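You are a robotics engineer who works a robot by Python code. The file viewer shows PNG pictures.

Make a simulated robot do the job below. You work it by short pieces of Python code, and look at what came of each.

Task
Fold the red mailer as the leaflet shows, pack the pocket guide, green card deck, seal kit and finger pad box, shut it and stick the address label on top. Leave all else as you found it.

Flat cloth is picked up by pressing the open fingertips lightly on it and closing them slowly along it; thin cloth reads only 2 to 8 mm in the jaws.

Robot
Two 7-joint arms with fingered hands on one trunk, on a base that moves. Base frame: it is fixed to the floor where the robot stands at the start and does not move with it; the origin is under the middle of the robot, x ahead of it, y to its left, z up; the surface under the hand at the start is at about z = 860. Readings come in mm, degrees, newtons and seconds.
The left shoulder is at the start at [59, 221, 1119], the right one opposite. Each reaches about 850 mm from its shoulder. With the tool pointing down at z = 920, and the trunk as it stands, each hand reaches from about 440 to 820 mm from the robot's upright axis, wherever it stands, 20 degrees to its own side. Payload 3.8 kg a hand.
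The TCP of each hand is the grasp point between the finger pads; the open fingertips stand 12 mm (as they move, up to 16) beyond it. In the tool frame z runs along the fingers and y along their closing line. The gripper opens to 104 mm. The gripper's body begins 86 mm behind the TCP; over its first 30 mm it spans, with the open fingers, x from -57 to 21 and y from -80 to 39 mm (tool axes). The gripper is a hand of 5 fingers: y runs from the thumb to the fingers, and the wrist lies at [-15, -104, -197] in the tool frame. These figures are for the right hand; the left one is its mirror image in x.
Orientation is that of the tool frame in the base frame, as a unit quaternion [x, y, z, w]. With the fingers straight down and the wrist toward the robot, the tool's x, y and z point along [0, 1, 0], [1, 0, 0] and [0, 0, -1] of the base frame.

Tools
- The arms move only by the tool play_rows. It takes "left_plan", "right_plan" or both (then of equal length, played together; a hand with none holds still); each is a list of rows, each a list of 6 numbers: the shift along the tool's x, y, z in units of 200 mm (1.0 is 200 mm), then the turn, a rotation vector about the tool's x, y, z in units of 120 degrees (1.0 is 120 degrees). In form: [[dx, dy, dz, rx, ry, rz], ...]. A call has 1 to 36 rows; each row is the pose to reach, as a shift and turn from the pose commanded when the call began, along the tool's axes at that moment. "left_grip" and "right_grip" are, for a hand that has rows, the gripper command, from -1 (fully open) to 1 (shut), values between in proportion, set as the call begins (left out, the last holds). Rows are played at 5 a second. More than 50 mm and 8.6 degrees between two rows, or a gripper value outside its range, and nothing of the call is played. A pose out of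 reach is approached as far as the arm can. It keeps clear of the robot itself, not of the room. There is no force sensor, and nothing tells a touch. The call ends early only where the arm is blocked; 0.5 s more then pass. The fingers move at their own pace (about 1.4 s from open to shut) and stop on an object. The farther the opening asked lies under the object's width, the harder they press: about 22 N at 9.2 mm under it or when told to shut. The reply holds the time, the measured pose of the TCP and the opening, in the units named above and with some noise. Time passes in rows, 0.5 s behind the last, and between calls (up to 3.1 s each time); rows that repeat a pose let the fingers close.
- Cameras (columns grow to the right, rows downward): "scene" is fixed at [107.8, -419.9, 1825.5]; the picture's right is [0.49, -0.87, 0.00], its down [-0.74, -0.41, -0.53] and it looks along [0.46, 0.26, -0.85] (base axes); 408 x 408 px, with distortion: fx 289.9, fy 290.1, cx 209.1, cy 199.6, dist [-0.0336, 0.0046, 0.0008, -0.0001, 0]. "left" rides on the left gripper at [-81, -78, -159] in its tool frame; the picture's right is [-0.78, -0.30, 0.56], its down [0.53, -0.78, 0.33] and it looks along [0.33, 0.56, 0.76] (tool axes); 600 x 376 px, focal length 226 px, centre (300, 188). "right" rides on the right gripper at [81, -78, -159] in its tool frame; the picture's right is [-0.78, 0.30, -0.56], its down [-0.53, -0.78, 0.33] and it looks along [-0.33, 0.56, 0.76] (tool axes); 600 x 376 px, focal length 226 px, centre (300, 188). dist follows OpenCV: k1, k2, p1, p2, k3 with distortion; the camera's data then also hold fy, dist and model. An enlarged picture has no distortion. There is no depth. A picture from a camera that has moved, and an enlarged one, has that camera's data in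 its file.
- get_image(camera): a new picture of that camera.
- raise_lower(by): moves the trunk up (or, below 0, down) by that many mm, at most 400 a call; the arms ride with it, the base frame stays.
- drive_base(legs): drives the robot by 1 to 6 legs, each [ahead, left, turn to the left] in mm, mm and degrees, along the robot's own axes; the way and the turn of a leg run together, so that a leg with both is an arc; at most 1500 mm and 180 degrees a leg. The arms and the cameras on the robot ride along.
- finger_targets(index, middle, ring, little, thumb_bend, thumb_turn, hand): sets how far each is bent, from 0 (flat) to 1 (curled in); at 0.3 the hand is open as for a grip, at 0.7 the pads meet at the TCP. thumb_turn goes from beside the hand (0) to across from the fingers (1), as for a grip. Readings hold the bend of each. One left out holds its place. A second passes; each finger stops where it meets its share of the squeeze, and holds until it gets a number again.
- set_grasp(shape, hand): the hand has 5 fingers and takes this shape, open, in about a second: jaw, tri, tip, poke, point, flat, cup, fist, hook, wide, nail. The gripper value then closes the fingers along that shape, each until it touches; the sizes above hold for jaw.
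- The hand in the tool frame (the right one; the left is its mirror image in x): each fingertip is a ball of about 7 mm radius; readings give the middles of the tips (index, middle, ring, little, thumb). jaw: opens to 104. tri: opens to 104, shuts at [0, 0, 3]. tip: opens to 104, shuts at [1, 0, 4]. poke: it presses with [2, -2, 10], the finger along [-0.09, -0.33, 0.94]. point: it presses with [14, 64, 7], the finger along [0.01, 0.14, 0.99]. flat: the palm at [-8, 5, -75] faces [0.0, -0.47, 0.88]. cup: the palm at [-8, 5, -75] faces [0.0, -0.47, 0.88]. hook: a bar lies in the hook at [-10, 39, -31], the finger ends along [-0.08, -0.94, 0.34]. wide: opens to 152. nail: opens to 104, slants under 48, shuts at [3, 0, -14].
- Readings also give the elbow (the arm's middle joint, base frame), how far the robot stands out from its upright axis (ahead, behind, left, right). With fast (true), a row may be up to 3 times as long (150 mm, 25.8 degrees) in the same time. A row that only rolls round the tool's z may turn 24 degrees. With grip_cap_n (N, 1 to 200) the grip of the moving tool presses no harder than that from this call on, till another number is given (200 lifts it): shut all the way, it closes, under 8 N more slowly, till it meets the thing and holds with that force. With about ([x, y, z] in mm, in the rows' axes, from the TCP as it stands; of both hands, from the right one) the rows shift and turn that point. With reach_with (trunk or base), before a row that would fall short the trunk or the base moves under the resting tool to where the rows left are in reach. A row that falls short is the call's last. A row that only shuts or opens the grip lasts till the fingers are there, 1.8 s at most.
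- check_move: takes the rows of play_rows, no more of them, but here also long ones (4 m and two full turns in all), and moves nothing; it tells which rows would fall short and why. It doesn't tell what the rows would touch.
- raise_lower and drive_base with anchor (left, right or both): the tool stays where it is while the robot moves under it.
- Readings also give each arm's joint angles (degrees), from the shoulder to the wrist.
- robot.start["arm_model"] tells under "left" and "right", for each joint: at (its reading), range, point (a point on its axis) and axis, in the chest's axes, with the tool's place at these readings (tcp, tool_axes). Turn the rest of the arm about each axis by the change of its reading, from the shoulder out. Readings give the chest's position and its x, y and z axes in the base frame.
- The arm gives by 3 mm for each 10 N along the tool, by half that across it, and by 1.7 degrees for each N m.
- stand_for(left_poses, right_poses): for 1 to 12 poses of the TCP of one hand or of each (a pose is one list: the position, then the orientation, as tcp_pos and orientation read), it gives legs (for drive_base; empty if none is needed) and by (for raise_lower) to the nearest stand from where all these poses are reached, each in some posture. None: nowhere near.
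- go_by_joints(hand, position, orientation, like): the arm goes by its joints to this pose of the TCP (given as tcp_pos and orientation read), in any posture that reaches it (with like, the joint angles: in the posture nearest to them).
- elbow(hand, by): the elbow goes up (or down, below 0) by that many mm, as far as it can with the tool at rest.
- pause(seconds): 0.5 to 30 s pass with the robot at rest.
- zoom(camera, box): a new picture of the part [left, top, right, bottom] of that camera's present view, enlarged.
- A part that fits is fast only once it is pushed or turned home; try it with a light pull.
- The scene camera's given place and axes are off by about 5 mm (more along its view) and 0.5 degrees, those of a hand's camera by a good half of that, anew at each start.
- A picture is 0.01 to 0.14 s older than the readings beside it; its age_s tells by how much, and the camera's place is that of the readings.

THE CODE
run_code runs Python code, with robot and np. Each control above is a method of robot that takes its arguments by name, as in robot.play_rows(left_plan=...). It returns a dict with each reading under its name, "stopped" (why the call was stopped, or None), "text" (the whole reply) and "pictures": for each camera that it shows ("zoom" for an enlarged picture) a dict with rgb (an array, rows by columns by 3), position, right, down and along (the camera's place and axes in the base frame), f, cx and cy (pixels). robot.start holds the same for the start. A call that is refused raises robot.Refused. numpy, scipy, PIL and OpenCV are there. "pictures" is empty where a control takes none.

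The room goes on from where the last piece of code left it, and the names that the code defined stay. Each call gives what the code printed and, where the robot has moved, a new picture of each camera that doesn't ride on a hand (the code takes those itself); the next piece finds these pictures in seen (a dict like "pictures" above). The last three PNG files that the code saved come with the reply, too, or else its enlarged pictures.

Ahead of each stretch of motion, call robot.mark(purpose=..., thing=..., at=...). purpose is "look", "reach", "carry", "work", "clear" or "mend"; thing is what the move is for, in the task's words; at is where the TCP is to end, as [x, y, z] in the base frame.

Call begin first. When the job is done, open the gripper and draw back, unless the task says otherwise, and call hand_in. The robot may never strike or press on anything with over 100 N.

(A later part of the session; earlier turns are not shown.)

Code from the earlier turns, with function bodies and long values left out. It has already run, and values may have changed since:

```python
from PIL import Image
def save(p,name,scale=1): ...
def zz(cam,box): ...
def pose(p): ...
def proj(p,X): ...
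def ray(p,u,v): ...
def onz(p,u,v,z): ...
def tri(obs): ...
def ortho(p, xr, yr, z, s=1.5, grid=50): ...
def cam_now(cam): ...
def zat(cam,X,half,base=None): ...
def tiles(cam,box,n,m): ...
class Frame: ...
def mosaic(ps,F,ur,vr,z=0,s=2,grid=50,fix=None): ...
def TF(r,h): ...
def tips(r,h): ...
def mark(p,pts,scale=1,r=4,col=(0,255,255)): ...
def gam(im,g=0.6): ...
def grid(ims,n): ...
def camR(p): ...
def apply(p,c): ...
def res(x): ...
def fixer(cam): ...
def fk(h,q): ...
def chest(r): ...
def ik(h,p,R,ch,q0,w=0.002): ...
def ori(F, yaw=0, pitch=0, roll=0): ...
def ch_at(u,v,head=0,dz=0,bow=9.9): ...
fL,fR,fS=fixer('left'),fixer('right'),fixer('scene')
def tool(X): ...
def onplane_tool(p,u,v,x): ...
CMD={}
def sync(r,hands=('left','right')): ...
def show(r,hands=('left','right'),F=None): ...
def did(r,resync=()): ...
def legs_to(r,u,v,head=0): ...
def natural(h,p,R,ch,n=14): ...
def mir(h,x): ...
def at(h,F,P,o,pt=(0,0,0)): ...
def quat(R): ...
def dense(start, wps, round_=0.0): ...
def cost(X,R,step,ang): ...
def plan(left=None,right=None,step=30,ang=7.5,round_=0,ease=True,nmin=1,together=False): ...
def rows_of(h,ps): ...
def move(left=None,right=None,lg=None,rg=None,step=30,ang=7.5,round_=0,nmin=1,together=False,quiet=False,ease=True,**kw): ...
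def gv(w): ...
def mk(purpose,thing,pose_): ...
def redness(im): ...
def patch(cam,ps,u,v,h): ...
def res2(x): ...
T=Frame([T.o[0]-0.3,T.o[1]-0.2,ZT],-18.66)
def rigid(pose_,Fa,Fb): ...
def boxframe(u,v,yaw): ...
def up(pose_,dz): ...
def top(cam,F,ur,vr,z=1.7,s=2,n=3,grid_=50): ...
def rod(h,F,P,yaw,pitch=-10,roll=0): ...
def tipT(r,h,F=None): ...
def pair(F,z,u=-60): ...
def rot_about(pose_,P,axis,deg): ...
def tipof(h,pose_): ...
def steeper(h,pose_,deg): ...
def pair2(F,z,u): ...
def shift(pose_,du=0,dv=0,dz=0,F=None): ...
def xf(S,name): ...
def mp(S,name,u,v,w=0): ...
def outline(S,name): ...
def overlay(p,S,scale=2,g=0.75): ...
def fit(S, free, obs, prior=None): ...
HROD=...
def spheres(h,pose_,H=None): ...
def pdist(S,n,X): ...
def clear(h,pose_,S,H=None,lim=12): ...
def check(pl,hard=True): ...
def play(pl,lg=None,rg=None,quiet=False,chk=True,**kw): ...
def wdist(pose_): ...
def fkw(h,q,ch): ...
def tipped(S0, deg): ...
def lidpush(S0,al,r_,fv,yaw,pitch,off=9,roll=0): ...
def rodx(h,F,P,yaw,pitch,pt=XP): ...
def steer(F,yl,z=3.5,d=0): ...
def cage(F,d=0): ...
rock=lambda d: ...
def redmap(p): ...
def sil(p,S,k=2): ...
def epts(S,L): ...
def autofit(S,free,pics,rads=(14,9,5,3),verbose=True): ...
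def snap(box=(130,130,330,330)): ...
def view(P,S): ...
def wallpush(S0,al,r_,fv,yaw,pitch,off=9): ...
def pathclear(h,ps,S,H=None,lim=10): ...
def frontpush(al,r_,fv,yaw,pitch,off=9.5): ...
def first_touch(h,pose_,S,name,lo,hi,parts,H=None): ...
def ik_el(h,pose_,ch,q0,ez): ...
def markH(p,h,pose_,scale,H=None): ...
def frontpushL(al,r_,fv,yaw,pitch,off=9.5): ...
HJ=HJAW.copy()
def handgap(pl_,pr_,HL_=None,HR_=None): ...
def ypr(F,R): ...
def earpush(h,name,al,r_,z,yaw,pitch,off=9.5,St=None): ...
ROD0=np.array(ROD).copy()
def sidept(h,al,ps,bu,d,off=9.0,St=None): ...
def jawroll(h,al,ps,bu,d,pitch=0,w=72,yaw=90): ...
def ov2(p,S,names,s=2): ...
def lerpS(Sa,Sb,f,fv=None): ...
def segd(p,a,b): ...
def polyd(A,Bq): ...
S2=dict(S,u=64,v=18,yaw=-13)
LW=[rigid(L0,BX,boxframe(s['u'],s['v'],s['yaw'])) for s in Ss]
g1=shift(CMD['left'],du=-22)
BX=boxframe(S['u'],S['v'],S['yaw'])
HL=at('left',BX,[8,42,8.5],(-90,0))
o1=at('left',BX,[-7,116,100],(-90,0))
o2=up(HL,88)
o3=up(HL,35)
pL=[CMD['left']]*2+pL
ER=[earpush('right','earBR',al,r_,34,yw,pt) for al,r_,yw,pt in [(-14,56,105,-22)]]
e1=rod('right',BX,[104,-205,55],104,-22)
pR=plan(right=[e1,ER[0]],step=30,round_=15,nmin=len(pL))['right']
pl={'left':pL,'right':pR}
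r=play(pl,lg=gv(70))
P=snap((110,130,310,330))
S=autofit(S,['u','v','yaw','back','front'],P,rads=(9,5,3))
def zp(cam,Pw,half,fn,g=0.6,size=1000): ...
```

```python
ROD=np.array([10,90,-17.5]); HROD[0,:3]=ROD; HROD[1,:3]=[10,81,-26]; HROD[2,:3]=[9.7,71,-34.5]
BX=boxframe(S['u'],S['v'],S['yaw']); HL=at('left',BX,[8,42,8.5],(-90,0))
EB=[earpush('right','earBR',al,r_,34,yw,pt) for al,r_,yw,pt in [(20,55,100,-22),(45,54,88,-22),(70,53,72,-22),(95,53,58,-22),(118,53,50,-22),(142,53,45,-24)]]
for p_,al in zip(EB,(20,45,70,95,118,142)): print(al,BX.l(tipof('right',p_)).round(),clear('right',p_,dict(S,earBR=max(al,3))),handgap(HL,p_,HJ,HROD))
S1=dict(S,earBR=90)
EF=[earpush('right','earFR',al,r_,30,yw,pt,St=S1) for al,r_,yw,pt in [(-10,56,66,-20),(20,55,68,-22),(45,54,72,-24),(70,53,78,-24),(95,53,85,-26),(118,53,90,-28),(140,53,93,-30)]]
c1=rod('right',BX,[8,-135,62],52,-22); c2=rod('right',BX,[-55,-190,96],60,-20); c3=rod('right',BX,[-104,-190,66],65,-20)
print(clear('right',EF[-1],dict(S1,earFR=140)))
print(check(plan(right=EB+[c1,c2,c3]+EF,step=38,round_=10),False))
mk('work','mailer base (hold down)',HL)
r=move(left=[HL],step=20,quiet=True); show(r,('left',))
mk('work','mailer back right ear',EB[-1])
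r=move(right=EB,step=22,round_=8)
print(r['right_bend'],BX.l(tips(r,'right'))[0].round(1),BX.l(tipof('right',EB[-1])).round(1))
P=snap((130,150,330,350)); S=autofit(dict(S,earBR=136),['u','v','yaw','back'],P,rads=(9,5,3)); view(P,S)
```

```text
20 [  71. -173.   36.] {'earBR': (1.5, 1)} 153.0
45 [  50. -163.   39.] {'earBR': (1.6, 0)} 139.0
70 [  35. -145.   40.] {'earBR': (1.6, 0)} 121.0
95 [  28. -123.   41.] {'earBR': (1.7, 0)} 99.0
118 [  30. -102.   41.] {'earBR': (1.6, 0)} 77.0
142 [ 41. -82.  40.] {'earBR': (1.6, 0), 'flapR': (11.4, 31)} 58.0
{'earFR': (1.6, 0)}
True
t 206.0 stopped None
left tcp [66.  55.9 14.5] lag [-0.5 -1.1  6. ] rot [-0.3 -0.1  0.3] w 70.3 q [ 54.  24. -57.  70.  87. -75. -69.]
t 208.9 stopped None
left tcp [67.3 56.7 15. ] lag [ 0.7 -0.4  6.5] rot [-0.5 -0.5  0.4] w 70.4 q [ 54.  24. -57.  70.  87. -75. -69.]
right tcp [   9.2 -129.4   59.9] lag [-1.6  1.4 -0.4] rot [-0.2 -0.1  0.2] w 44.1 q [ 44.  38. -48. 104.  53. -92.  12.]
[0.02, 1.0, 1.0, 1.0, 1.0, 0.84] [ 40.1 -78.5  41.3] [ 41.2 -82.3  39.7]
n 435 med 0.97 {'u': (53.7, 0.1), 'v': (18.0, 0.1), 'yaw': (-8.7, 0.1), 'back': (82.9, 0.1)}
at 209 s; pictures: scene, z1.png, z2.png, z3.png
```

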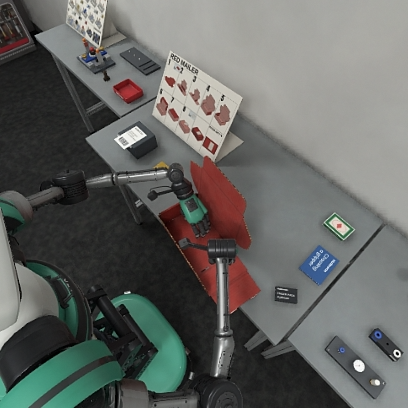

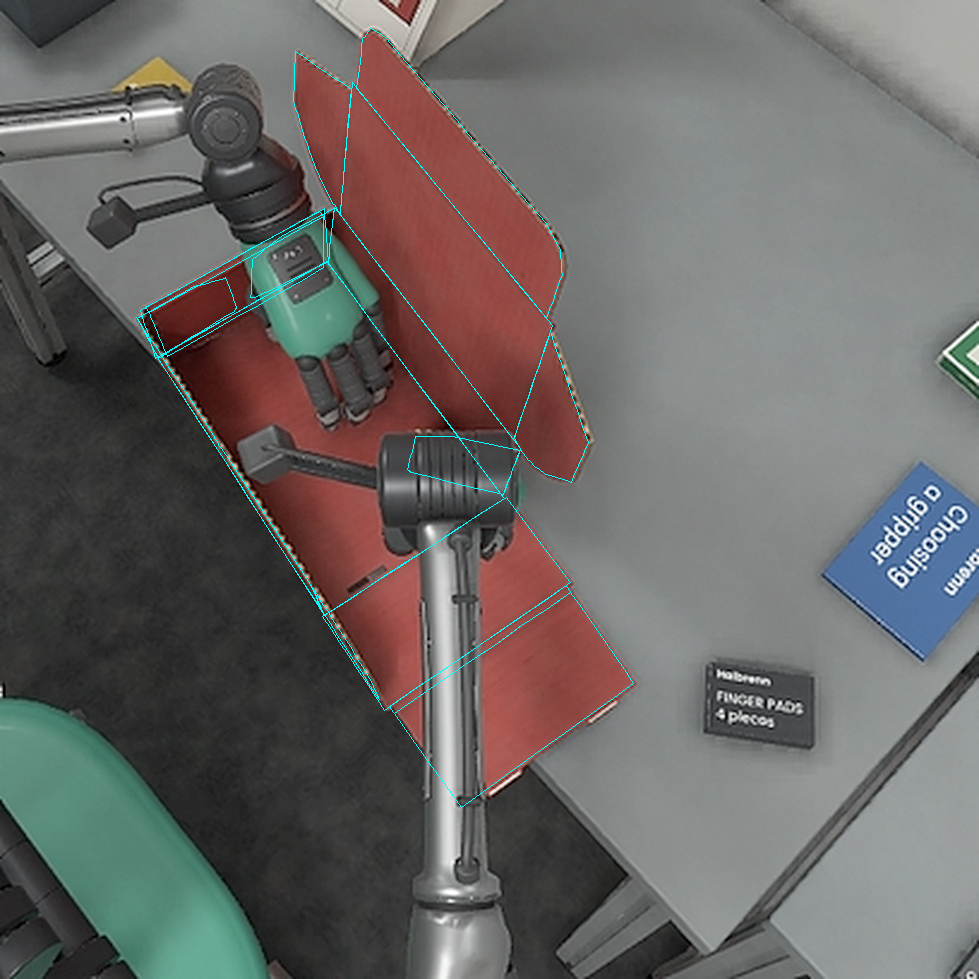

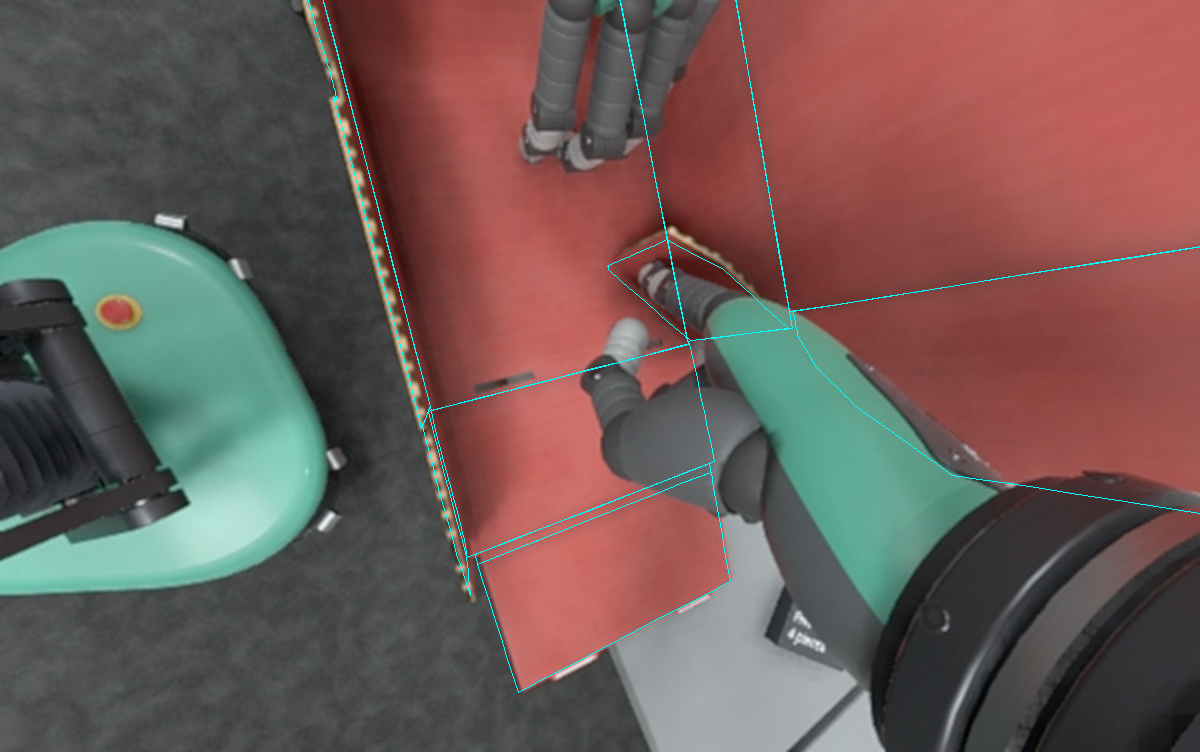

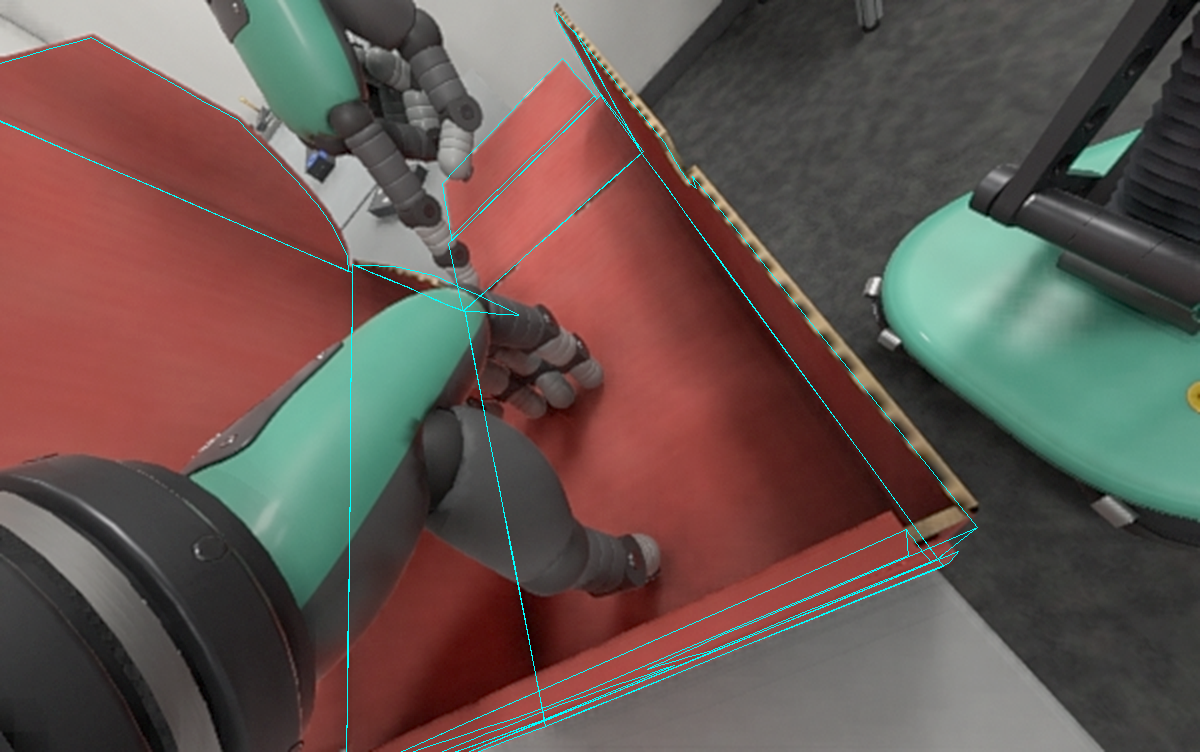

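```python
BX=boxframe(S['u'],S['v'],S['yaw']); S1=dict(S,earBR=91)
EF=[earpush('right','earFR',al,r_,30,yw,pt,St=S1) for al,r_,yw,pt in [(-10,56,66,-20),(20,55,68,-22),(45,54,72,-24),(70,53,78,-24),(95,53,85,-26),(118,53,90,-28),(138,53,93,-30)]]
c1=rod('right',BX,[8,-135,62],52,-22); c2=rod('right',BX,[-55,-190,96],60,-20); c3=rod('right',BX,[-106,-190,66],65,-20)
pl=plan(right=[c1,c2,c3,EF[0]],step=36,round_=22); print(pathclear('right',pl['right'][2:],S1))
mk('reach','mailer front right ear',EF[0]); r=play(pl,quiet=True)
mk('work','mailer front right ear',EF[-1]); r=move(right=EF[1:],step=22,round_=8,quiet=True)
print(r['right_bend'],BX.l(tips(r,'right'))[0].round(1),BX.l(tipof('right',EF[-1])).round(1))
Pm=fL(cam_now('left'))
S1=dict(S1,earFR=90)
d1=rod('right',BX,[-22,-135,52],88,-24); d2=rod('right',BX,[-42,-240,62],75,-10); d3=rod('right',BX,[-60,-308,15],66,0); d4=rod('right',BX,[-58,-300,-29],65,3); d5=rod('right',BX,[-49,-260,-28],65,3)
pl=plan(right=[d1,d2,d3,d4,d5],step=36,round_=18); print(pathclear('right',pl['right'][2:],S1),T.l(tipof('right',d5)).round())
mk('reach','mailer right side wall',d5); r=play(pl)
P=snap((130,150,330,350)); S=autofit(S1,['u','v','yaw','back','front'],P,rads=(9,5,3)); view(P,S)
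```

```text
{}
[0.0, 1.0, 1.0, 1.0, 1.0, 0.84] [-33.9 -76.7  36. ] [-37.1 -85.2  34.6]
{'innerR': (3.1, 3, 8)} [ -34. -232.  -28.]
t 216.0 stopped None
left tcp [67.4 55.8 15.2] lag [ 0.8 -1.3  6.7] rot [-0.2 -0.5  0.1] w 71.9 q [ 55.  25. -59.  70.  88. -74. -69.]
right tcp [ -77.7 -310.9  -49.9] lag [-2.6  0.2  0.3] rot [0.1 0.4 0.3] w 53.3 q [  4.  83. -40. 106. 116. -28. -67.]
n 378 med 0.78 {'u': (52.2, 0.2), 'v': (18.9, 0.1), 'yaw': (-9.4, 0.1), 'back': (82.8, 0.1), 'front': (86.8, 0.2)}
at 216 s; pictures: scene, z1.png, z2.png, z3.png
```

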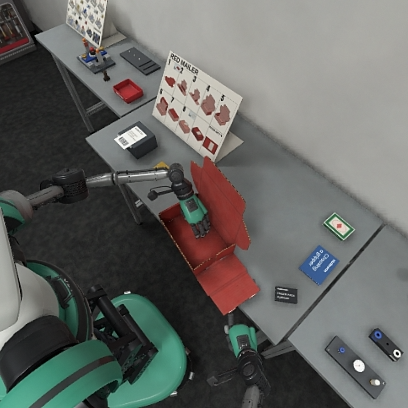

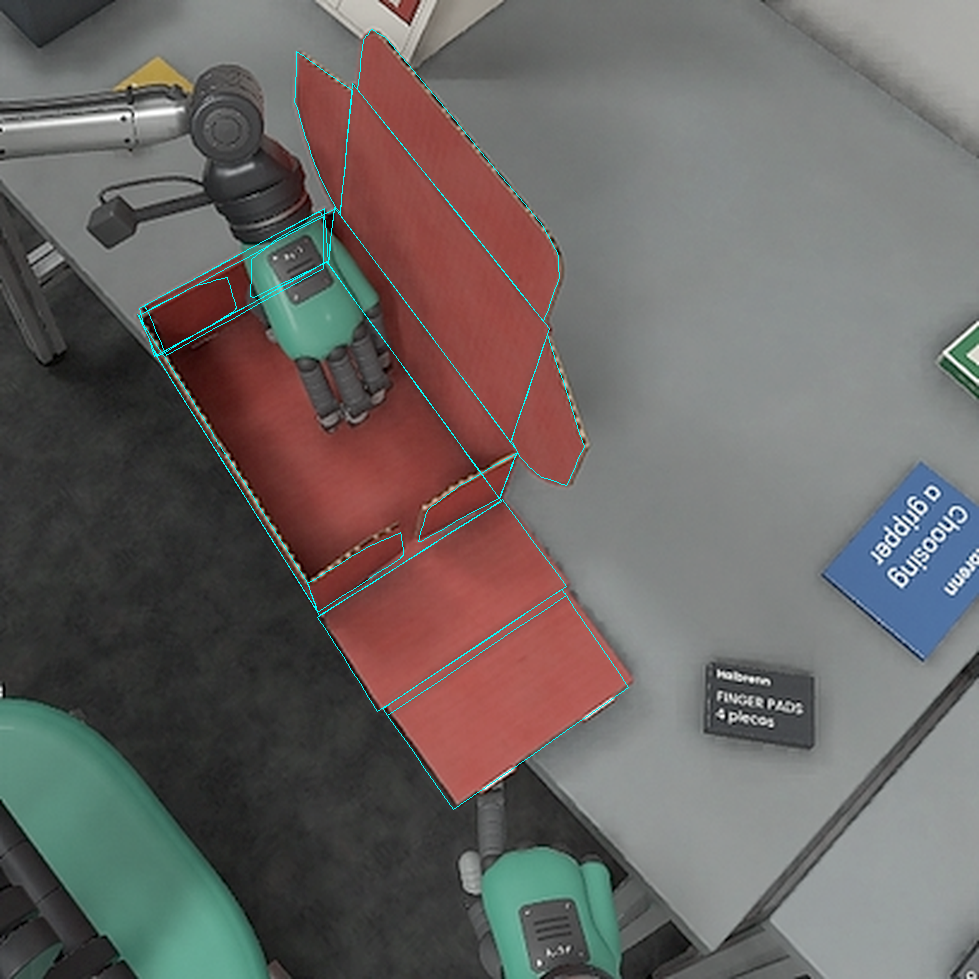

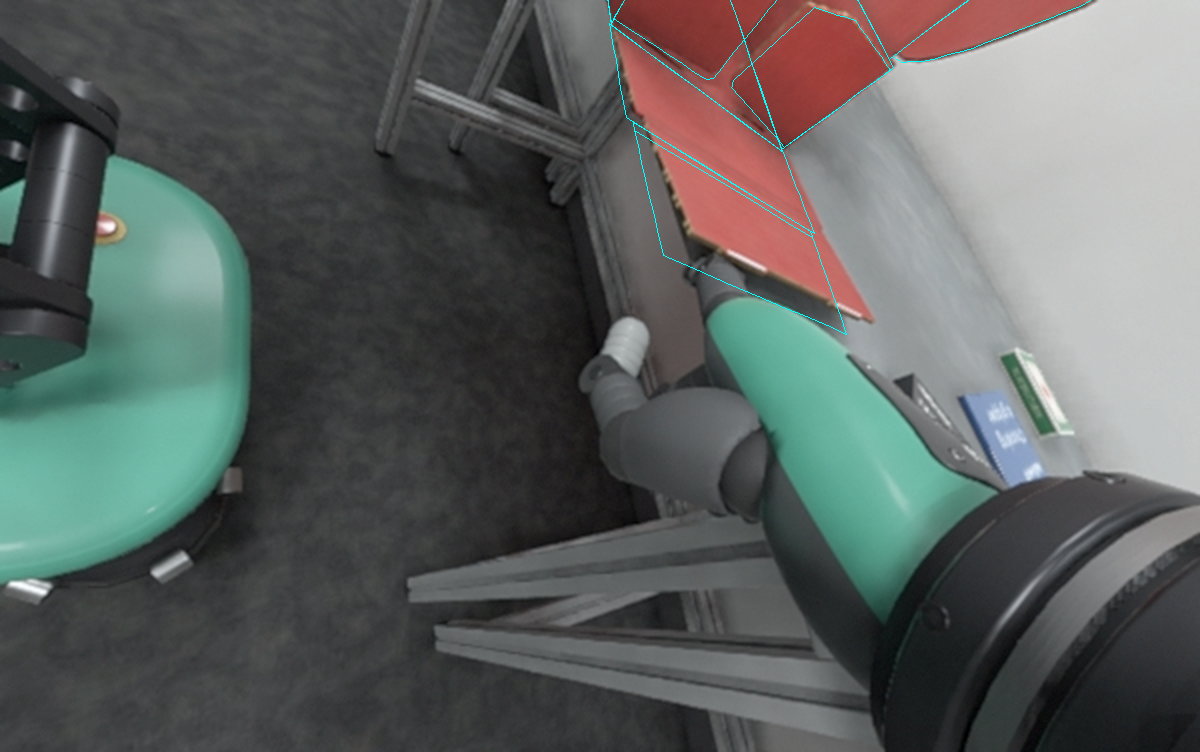

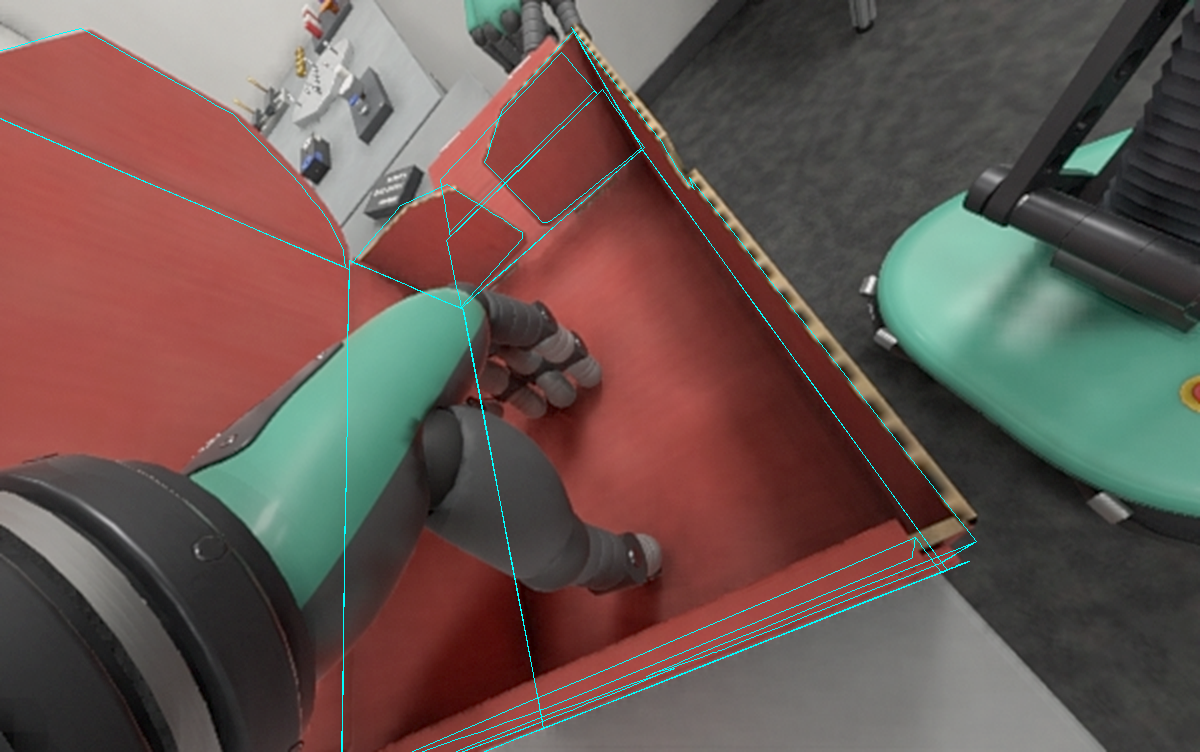

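```python
print(r['right_bend'],r['right_fingertips'][0],BX.l(tips(r,'right'))[0].round(1))
ROD=np.array(r['right_fingertips'][0])*0.6+0.4*ROD0; print(ROD)
BX=boxframe(S['u'],S['v'],S['yaw']+0.3)
SR=[rod('right',BX,sidept('right',al,4,bu,d),yw,pt) for al,bu,d,yw,pt in [(10,-47,54,66,2),(22,-41,53,70,1),(38,-33,52,76,0),(54,-26,52,83,0),(68,-20,52,90,0)]]
print([BX.l(p_[0]).round() for p_ in [CMD['right']]+SR])
mk('work','mailer right side wall',SR[-1])
r=move(right=SR,step=24,round_=10)
print(r['right_bend'],r['right_fingertips'][0],BX.l(tips(r,'right'))[0].round(1))
P=snap((130,150,330,350)); S=autofit(dict(S,sideR=65,innerR=10),['u','v','yaw','sideR','innerR'],P,rads=(14,9,5,3)); view(P,S)
```

```text
[0.0, 1.0, 1.0, 1.0, 1.0, 0.84] [-3.4, 100.1, -32.2] [ -35.7 -257.2  -12.7]
[  2.36  96.66 -26.92]
[array([ -74., -346.,  -50.]), array([ -85., -344.,  -10.]), array([ -73., -339.,   19.]), array([ -55., -324.,   53.]), array([ -37., -300.,   80.]), array([ -19., -272.,   97.])]
t 218.4 stopped None
left tcp [67.4 55.8 15.4] lag [ 0.8 -1.3  6.9] rot [-0.4 -0.3  0.1] w 72.2 q [ 55.  25. -58.  70.  88. -74. -69.]
right tcp [  -8.3 -246.5   97.5] lag [0.9 0.3 0.3] rot [-0.1 -0.   0.2] w 58.5 q [ 32.  66. -33. 104. 100. -73. -58.]
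[0.0, 1.0, 1.0, 1.0, 1.0, 0.84] [-4.6, 103.6, -46.7] [ -13.6 -168.   144. ]
n 595 med 0.87 {'u': (51.8, 0.1), 'v': (18.2, 0.1), 'yaw': (-9.6, 0.1), 'sideR': (66.2, 0.2), 'innerR': (9.0, 0.4)}
at 218 s; pictures: scene, z1.png, z2.png, z3.png
```

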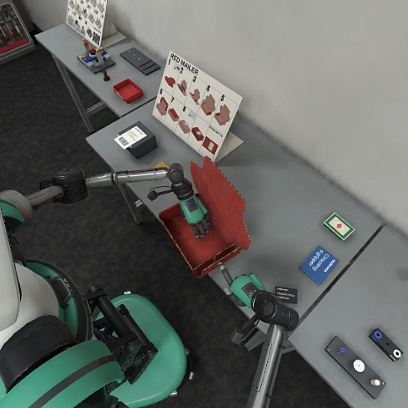

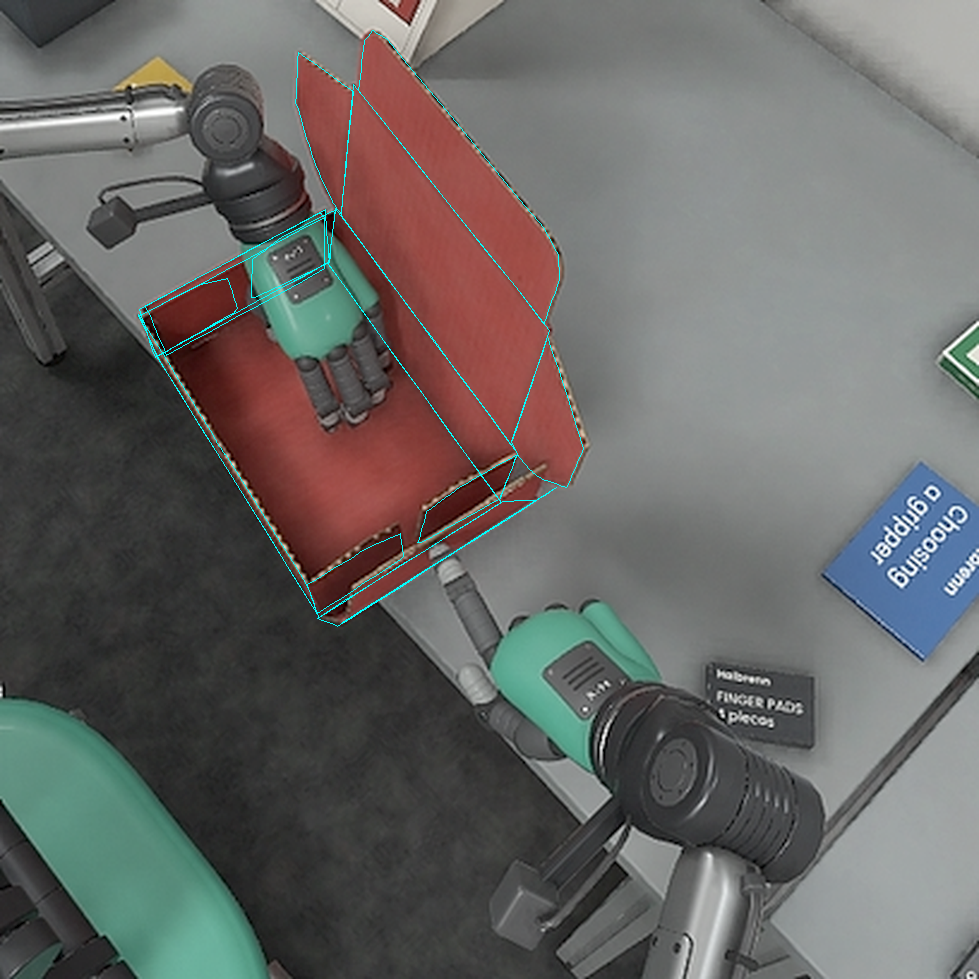

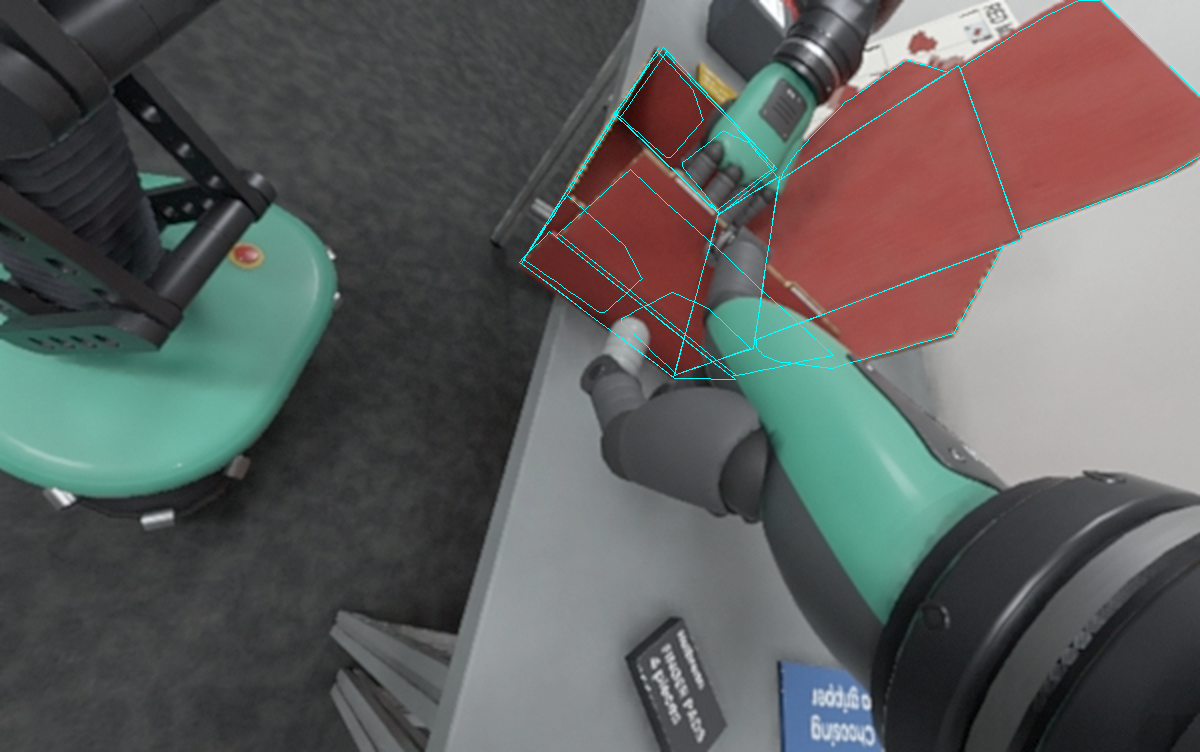

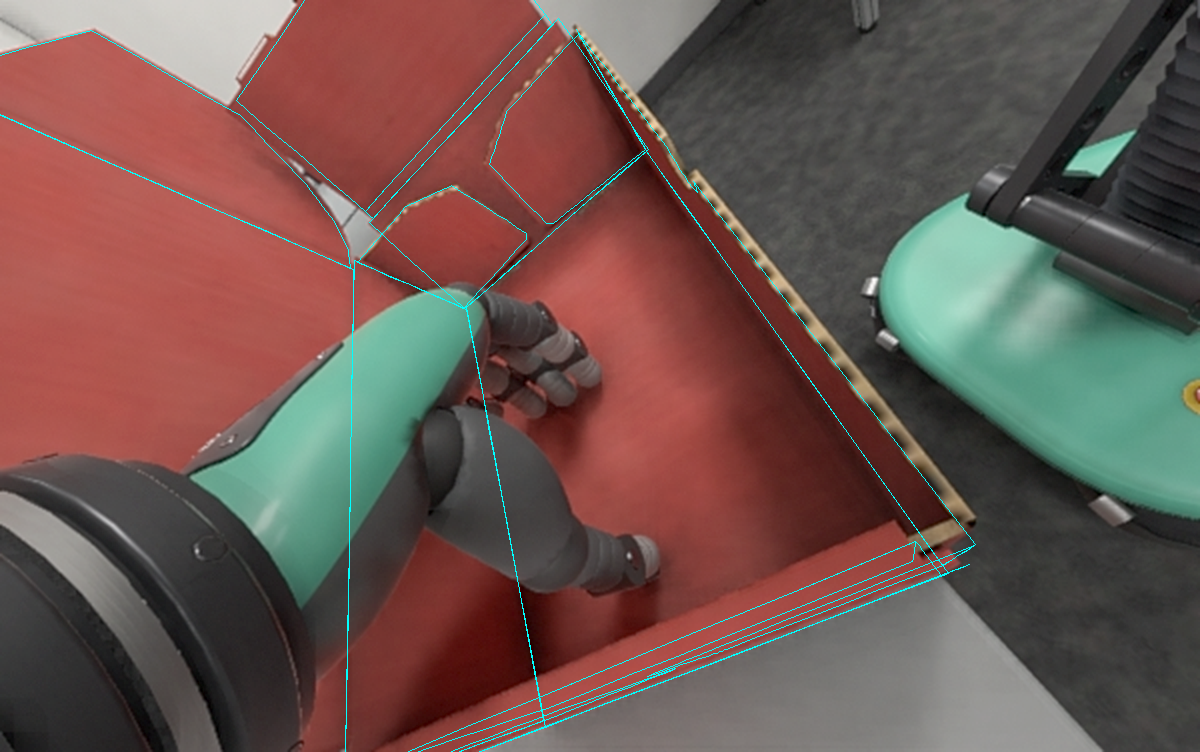

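```python
ROD=ROD0.copy(); BX=boxframe(S['u'],S['v'],S['yaw']+0.3)
J=[at('right',BX,[-17,-245,101],(90,0)),at('right',BX,[-15,-215,118],(90,0)),jawroll('right',82,8,-10,50),jawroll('right',90,12,-6,54),jawroll('right',90,35,-5,55)]
print([BX.l(p_[0]).round() for p_ in J])
pl=plan(right=J,step=13,round_=8); print(len(pl['right']))
mk('work','mailer right side wall',J[-1])
r=play(pl,rg=gv(72))
print(r['right_bend'],BX.l(tips(r,'right')).round(1))
P=snap((130,150,330,350)); S=autofit(dict(S,sideR=89,innerR=38),['u','v','yaw','sideR','innerR'],P,rads=(14,9,5,3)); view(P,S)
```

```text
[array([ -17., -245.,  101.]), array([ -15., -215.,  118.]), array([ -14., -183.,  136.]), array([ -10., -160.,  142.]), array([  -8., -137.,  137.])]
13
t 221.5 stopped None
left tcp [65.9 54.3 14.5] lag [-0.6 -2.7  6. ] rot [-0.3 -0.3  0.1] w 68.1 q [ 55.  25. -59.  70.  88. -74. -69.]
right tcp [  19.3 -116.3  137.7] lag [-1.9 -0.2  0.6] rot [-0.1 -0.1  0.3] w 72.1 q [ 47.  46. -41. 105.  86. -78. -38.]
[0.43, 0.43, 0.42, 0.43, 0.41, 0.99] [[ -16.5  -94.5  134. ]
 [   0.6  -95.5  133.9]
 [  17.5  -93.6  137.5]
 [  32.3  -92.6  150.4]
 [ -10.4 -182.1  135. ]]
n 520 med 0.97 {'u': (52.6, 0.1), 'v': (18.8, 0.1), 'yaw': (-9.6, 0.1), 'sideR': (91.0, 1.2), 'innerR': (35.5, 1.6)}
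at 221 s; pictures: scene, z1.png, z2.png, z3.png
```

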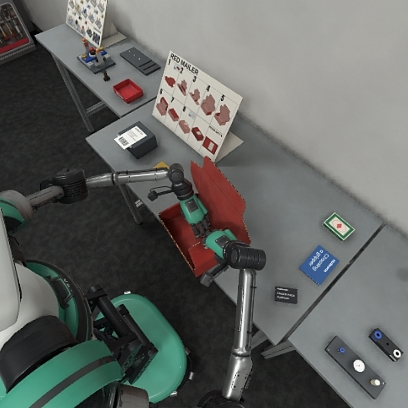

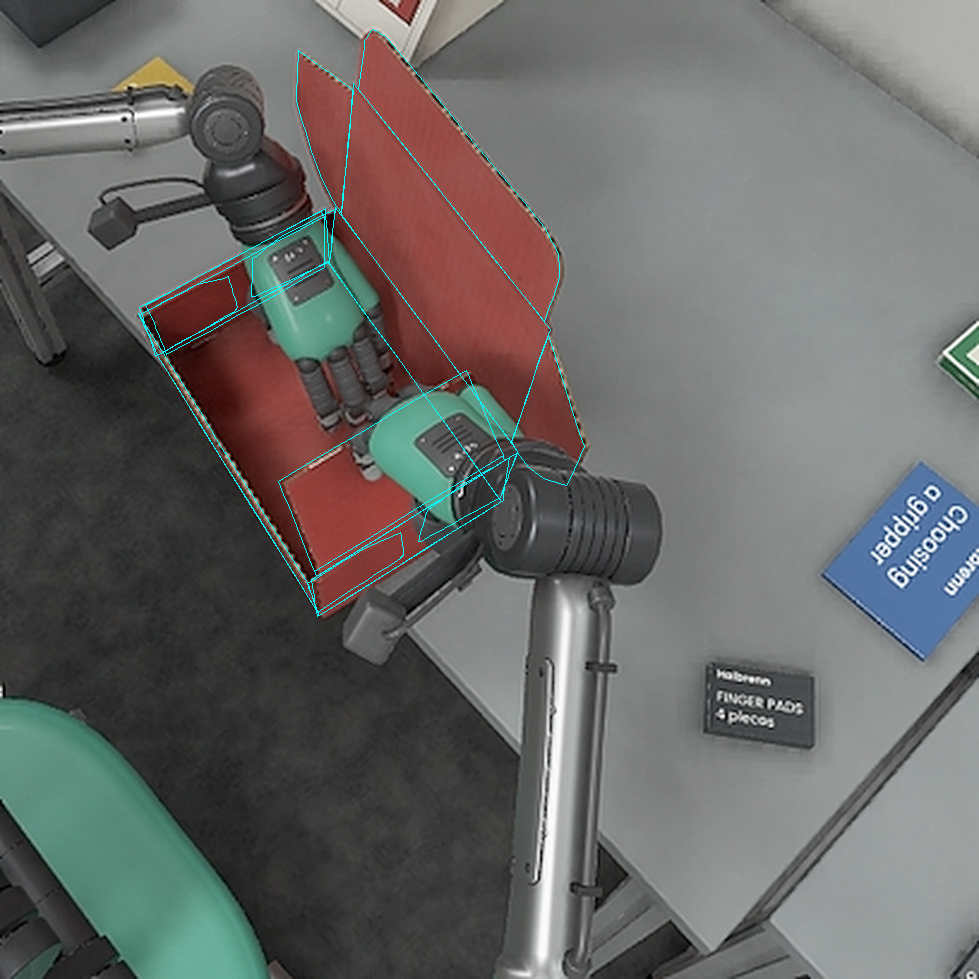

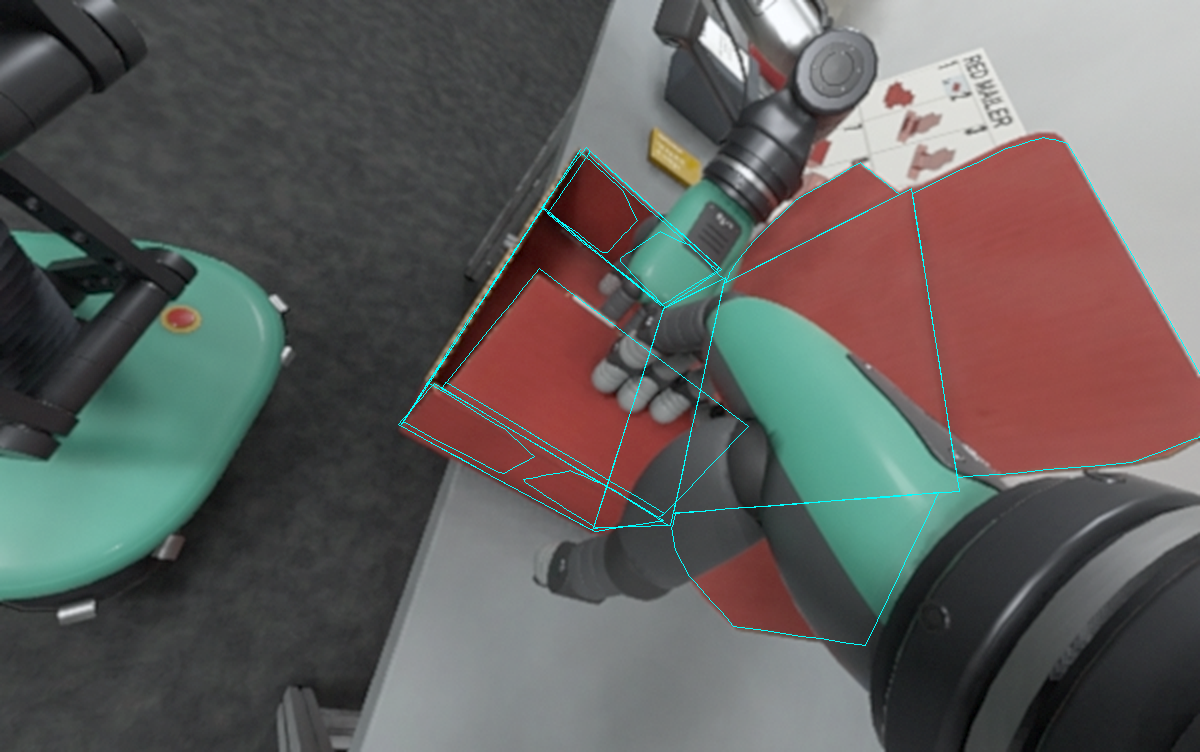

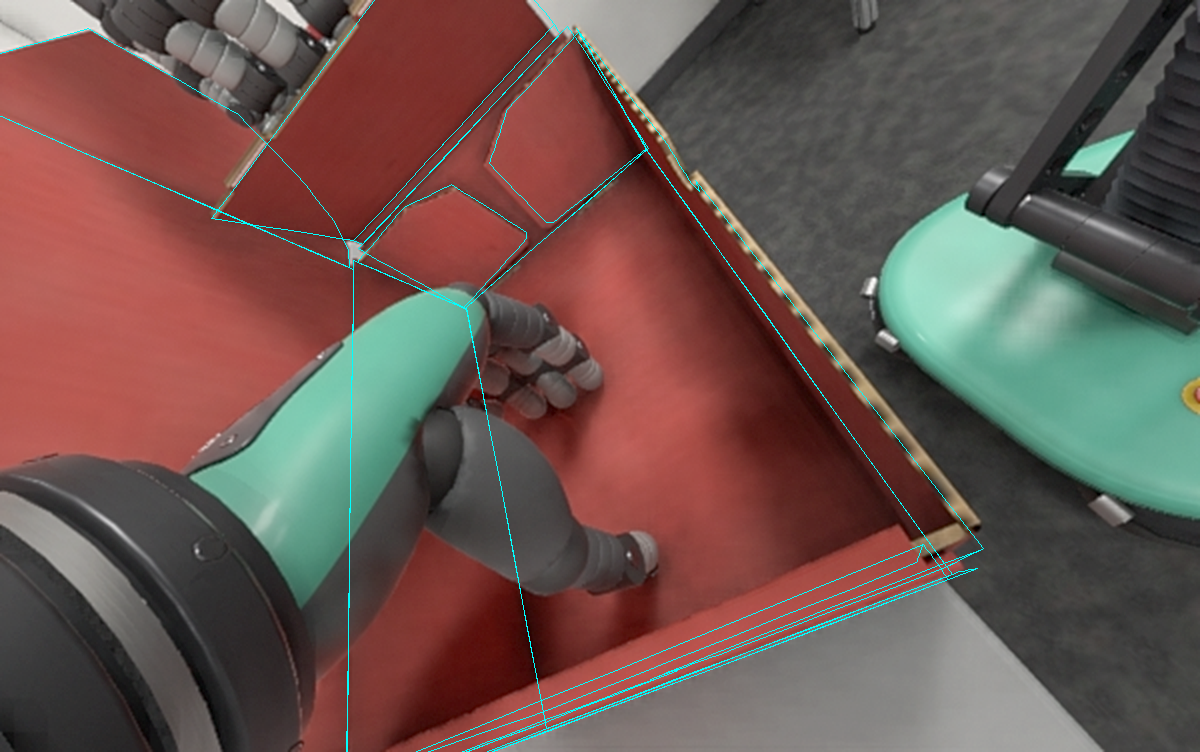

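```python
BX=boxframe(S['u'],S['v'],S['yaw']+0.3)
J=[jawroll('right',90,ps,-5,d,w=61) for ps,d in [(55,55),(75,54),(95,53),(112,53),(128,53),(143,53),(158,53)]]
for p_ in J: print(BX.l(p_[0]).round(),handgap(CMD['left'],p_,HJ,HJ))
mk('work','mailer right inner panel',J[-1])
r=move(right=J,step=16,round_=6,rg=gv(61))
print(r['right_bend'],BX.l(tips(r,'right')).round(1))
S['innerR']=158; S['sideR']=90
P=snap((130,150,330,350)); view(P,S)
```

```text
[  -8. -115.  125.] 72.0
[  -8. -105.  109.] 55.0
[  -8. -100.   90.] 44.0
[  -8. -101.   73.] 39.0
[  -8. -106.   58.] 37.0
[  -8. -113.   46.] 39.0
[  -8. -124.   37.] 48.0
t 223.7 stopped None
left tcp [65.9 54.5 14.5] lag [-0.7 -2.5  6. ] rot [-0.3 -0.3  0.1] w 68.4 q [ 55.  25. -59.  70.  88. -74. -69.]
right tcp [  23.2 -100.7   36.9] lag [-1.   1.7  0. ] rot [0.  0.  0.4] w 62.4 q [ 40.  42. -46.  97.  80. -69. -46.]
[0.46, 0.46, 0.46, 0.46, 0.46, 0.99] [[ -16.2  -85.3   33.1]
 [   0.6  -83.6   32. ]
 [  18.3  -83.    36.1]
 [  33.3  -82.5   48.6]
 [  -8.9 -161.8   33.5]]
at 224 s; pictures: scene, z1.png, z2.png, z3.png
```

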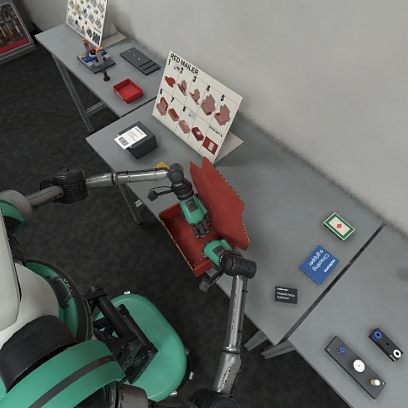

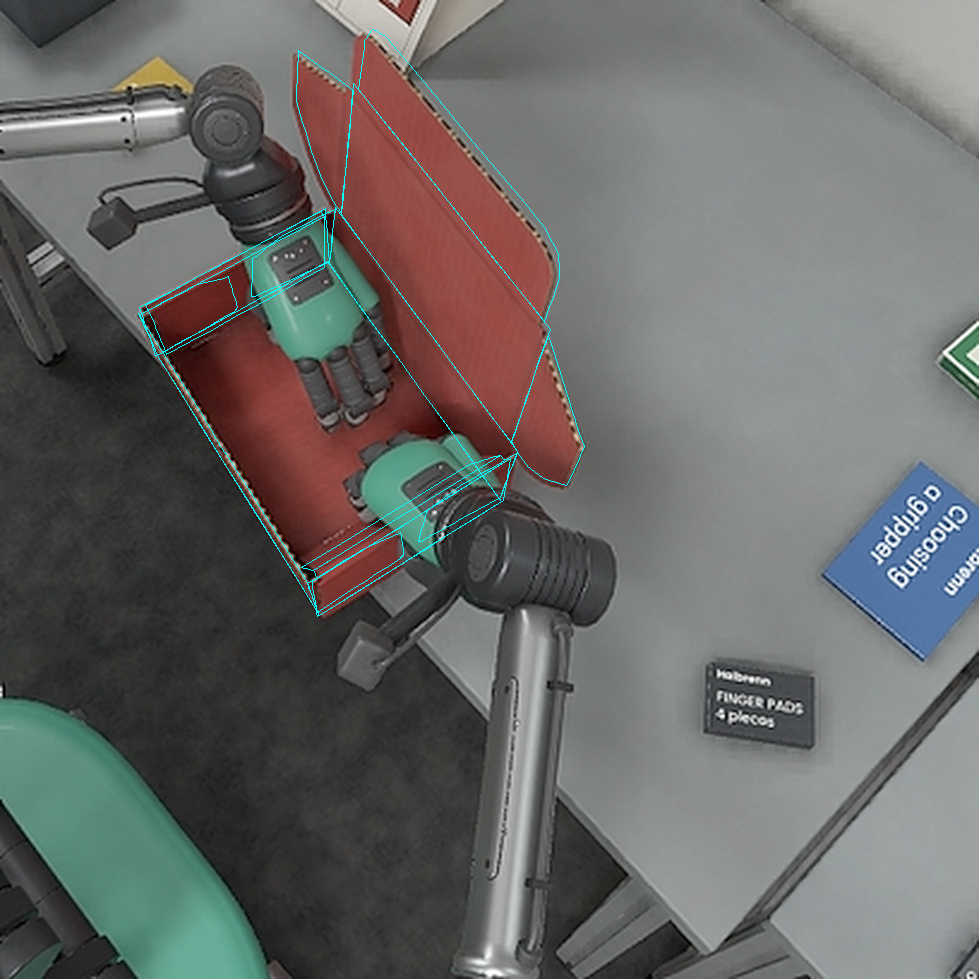

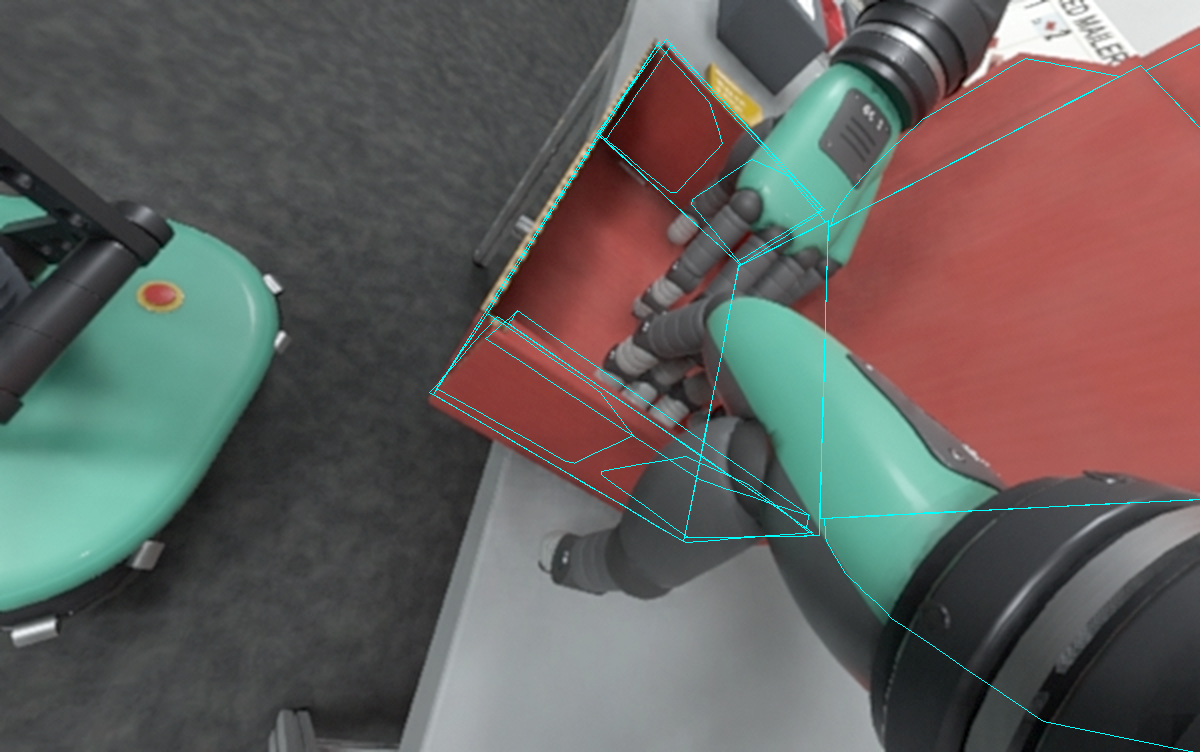

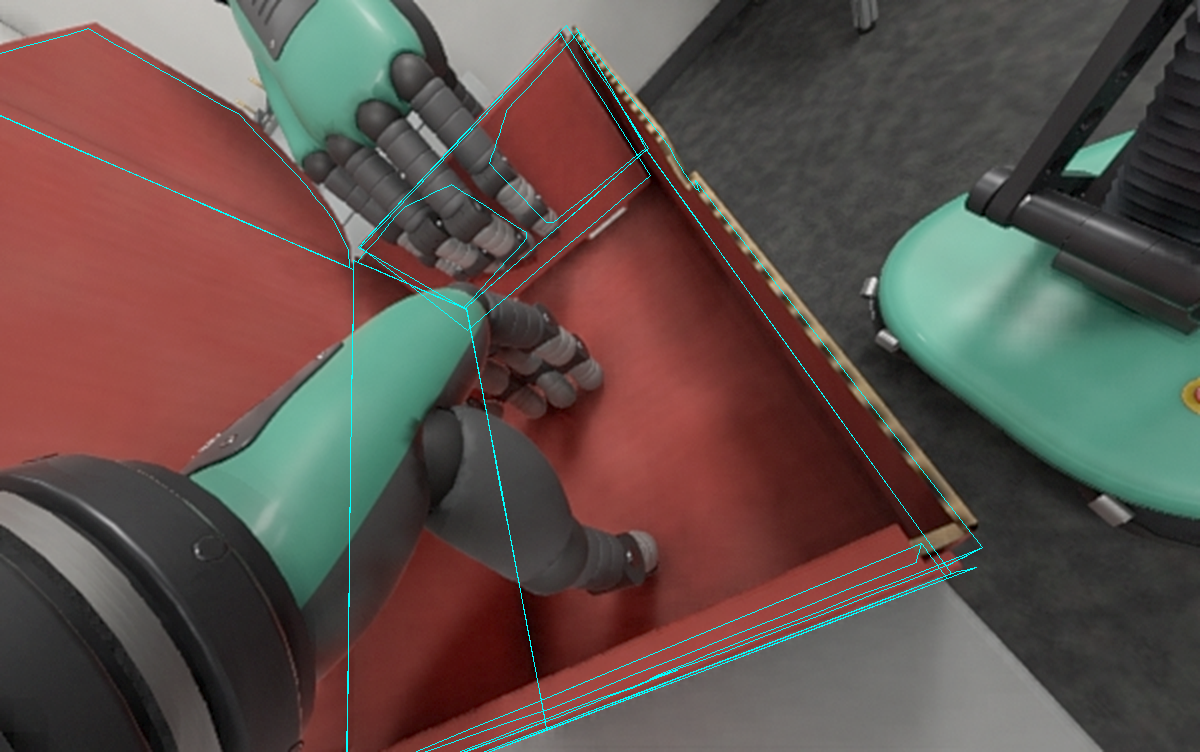

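```python
GR=at('right',BX,[-7,-124,28],(90,0))
mk('work','mailer right inner panel',GR)
r=move(right=[GR],step=5,nmin=3,rg=1,quiet=True); print(r['right_bend'])
r=did(robot.finger_targets(index=0.9,middle=0.9,ring=0.9,little=0.85,thumb_bend=0.72,hand='right')); show(r)
print(r['right_bend'],BX.l(tips(r,'right')).round(1))
Z=zp('left',mp(S,'base',-30,-110,8),35,'z1.png')
```

```text
[0.42, 0.46, 0.48, 0.54, 0.5, 1.0]
t 226.5 stopped None
left tcp [66.  54.1 14.4] lag [-0.5 -2.9  5.9] rot [-0.1 -0.4  0.1] w 69.3 q [ 55.  25. -59.  70.  88. -74. -69.]
right tcp [  25.8 -101.4   26.9] lag [ 0.1  1.  -1.1] rot [-0.5  0.2  1. ] w 5.1 q [ 41.  42. -48.  96.  80. -68. -47.]
[0.68, 0.7, 0.7, 0.7, 0.72, 1.0] [[ -13.7 -110.2   24.8]
 [   3.2 -109.7   28.8]
 [  21.3 -111.4   30.8]
 [  36.1 -111.3   39.7]
 [  -8.7 -129.    23.8]]
at 227 s; pictures: scene, z1.png
```

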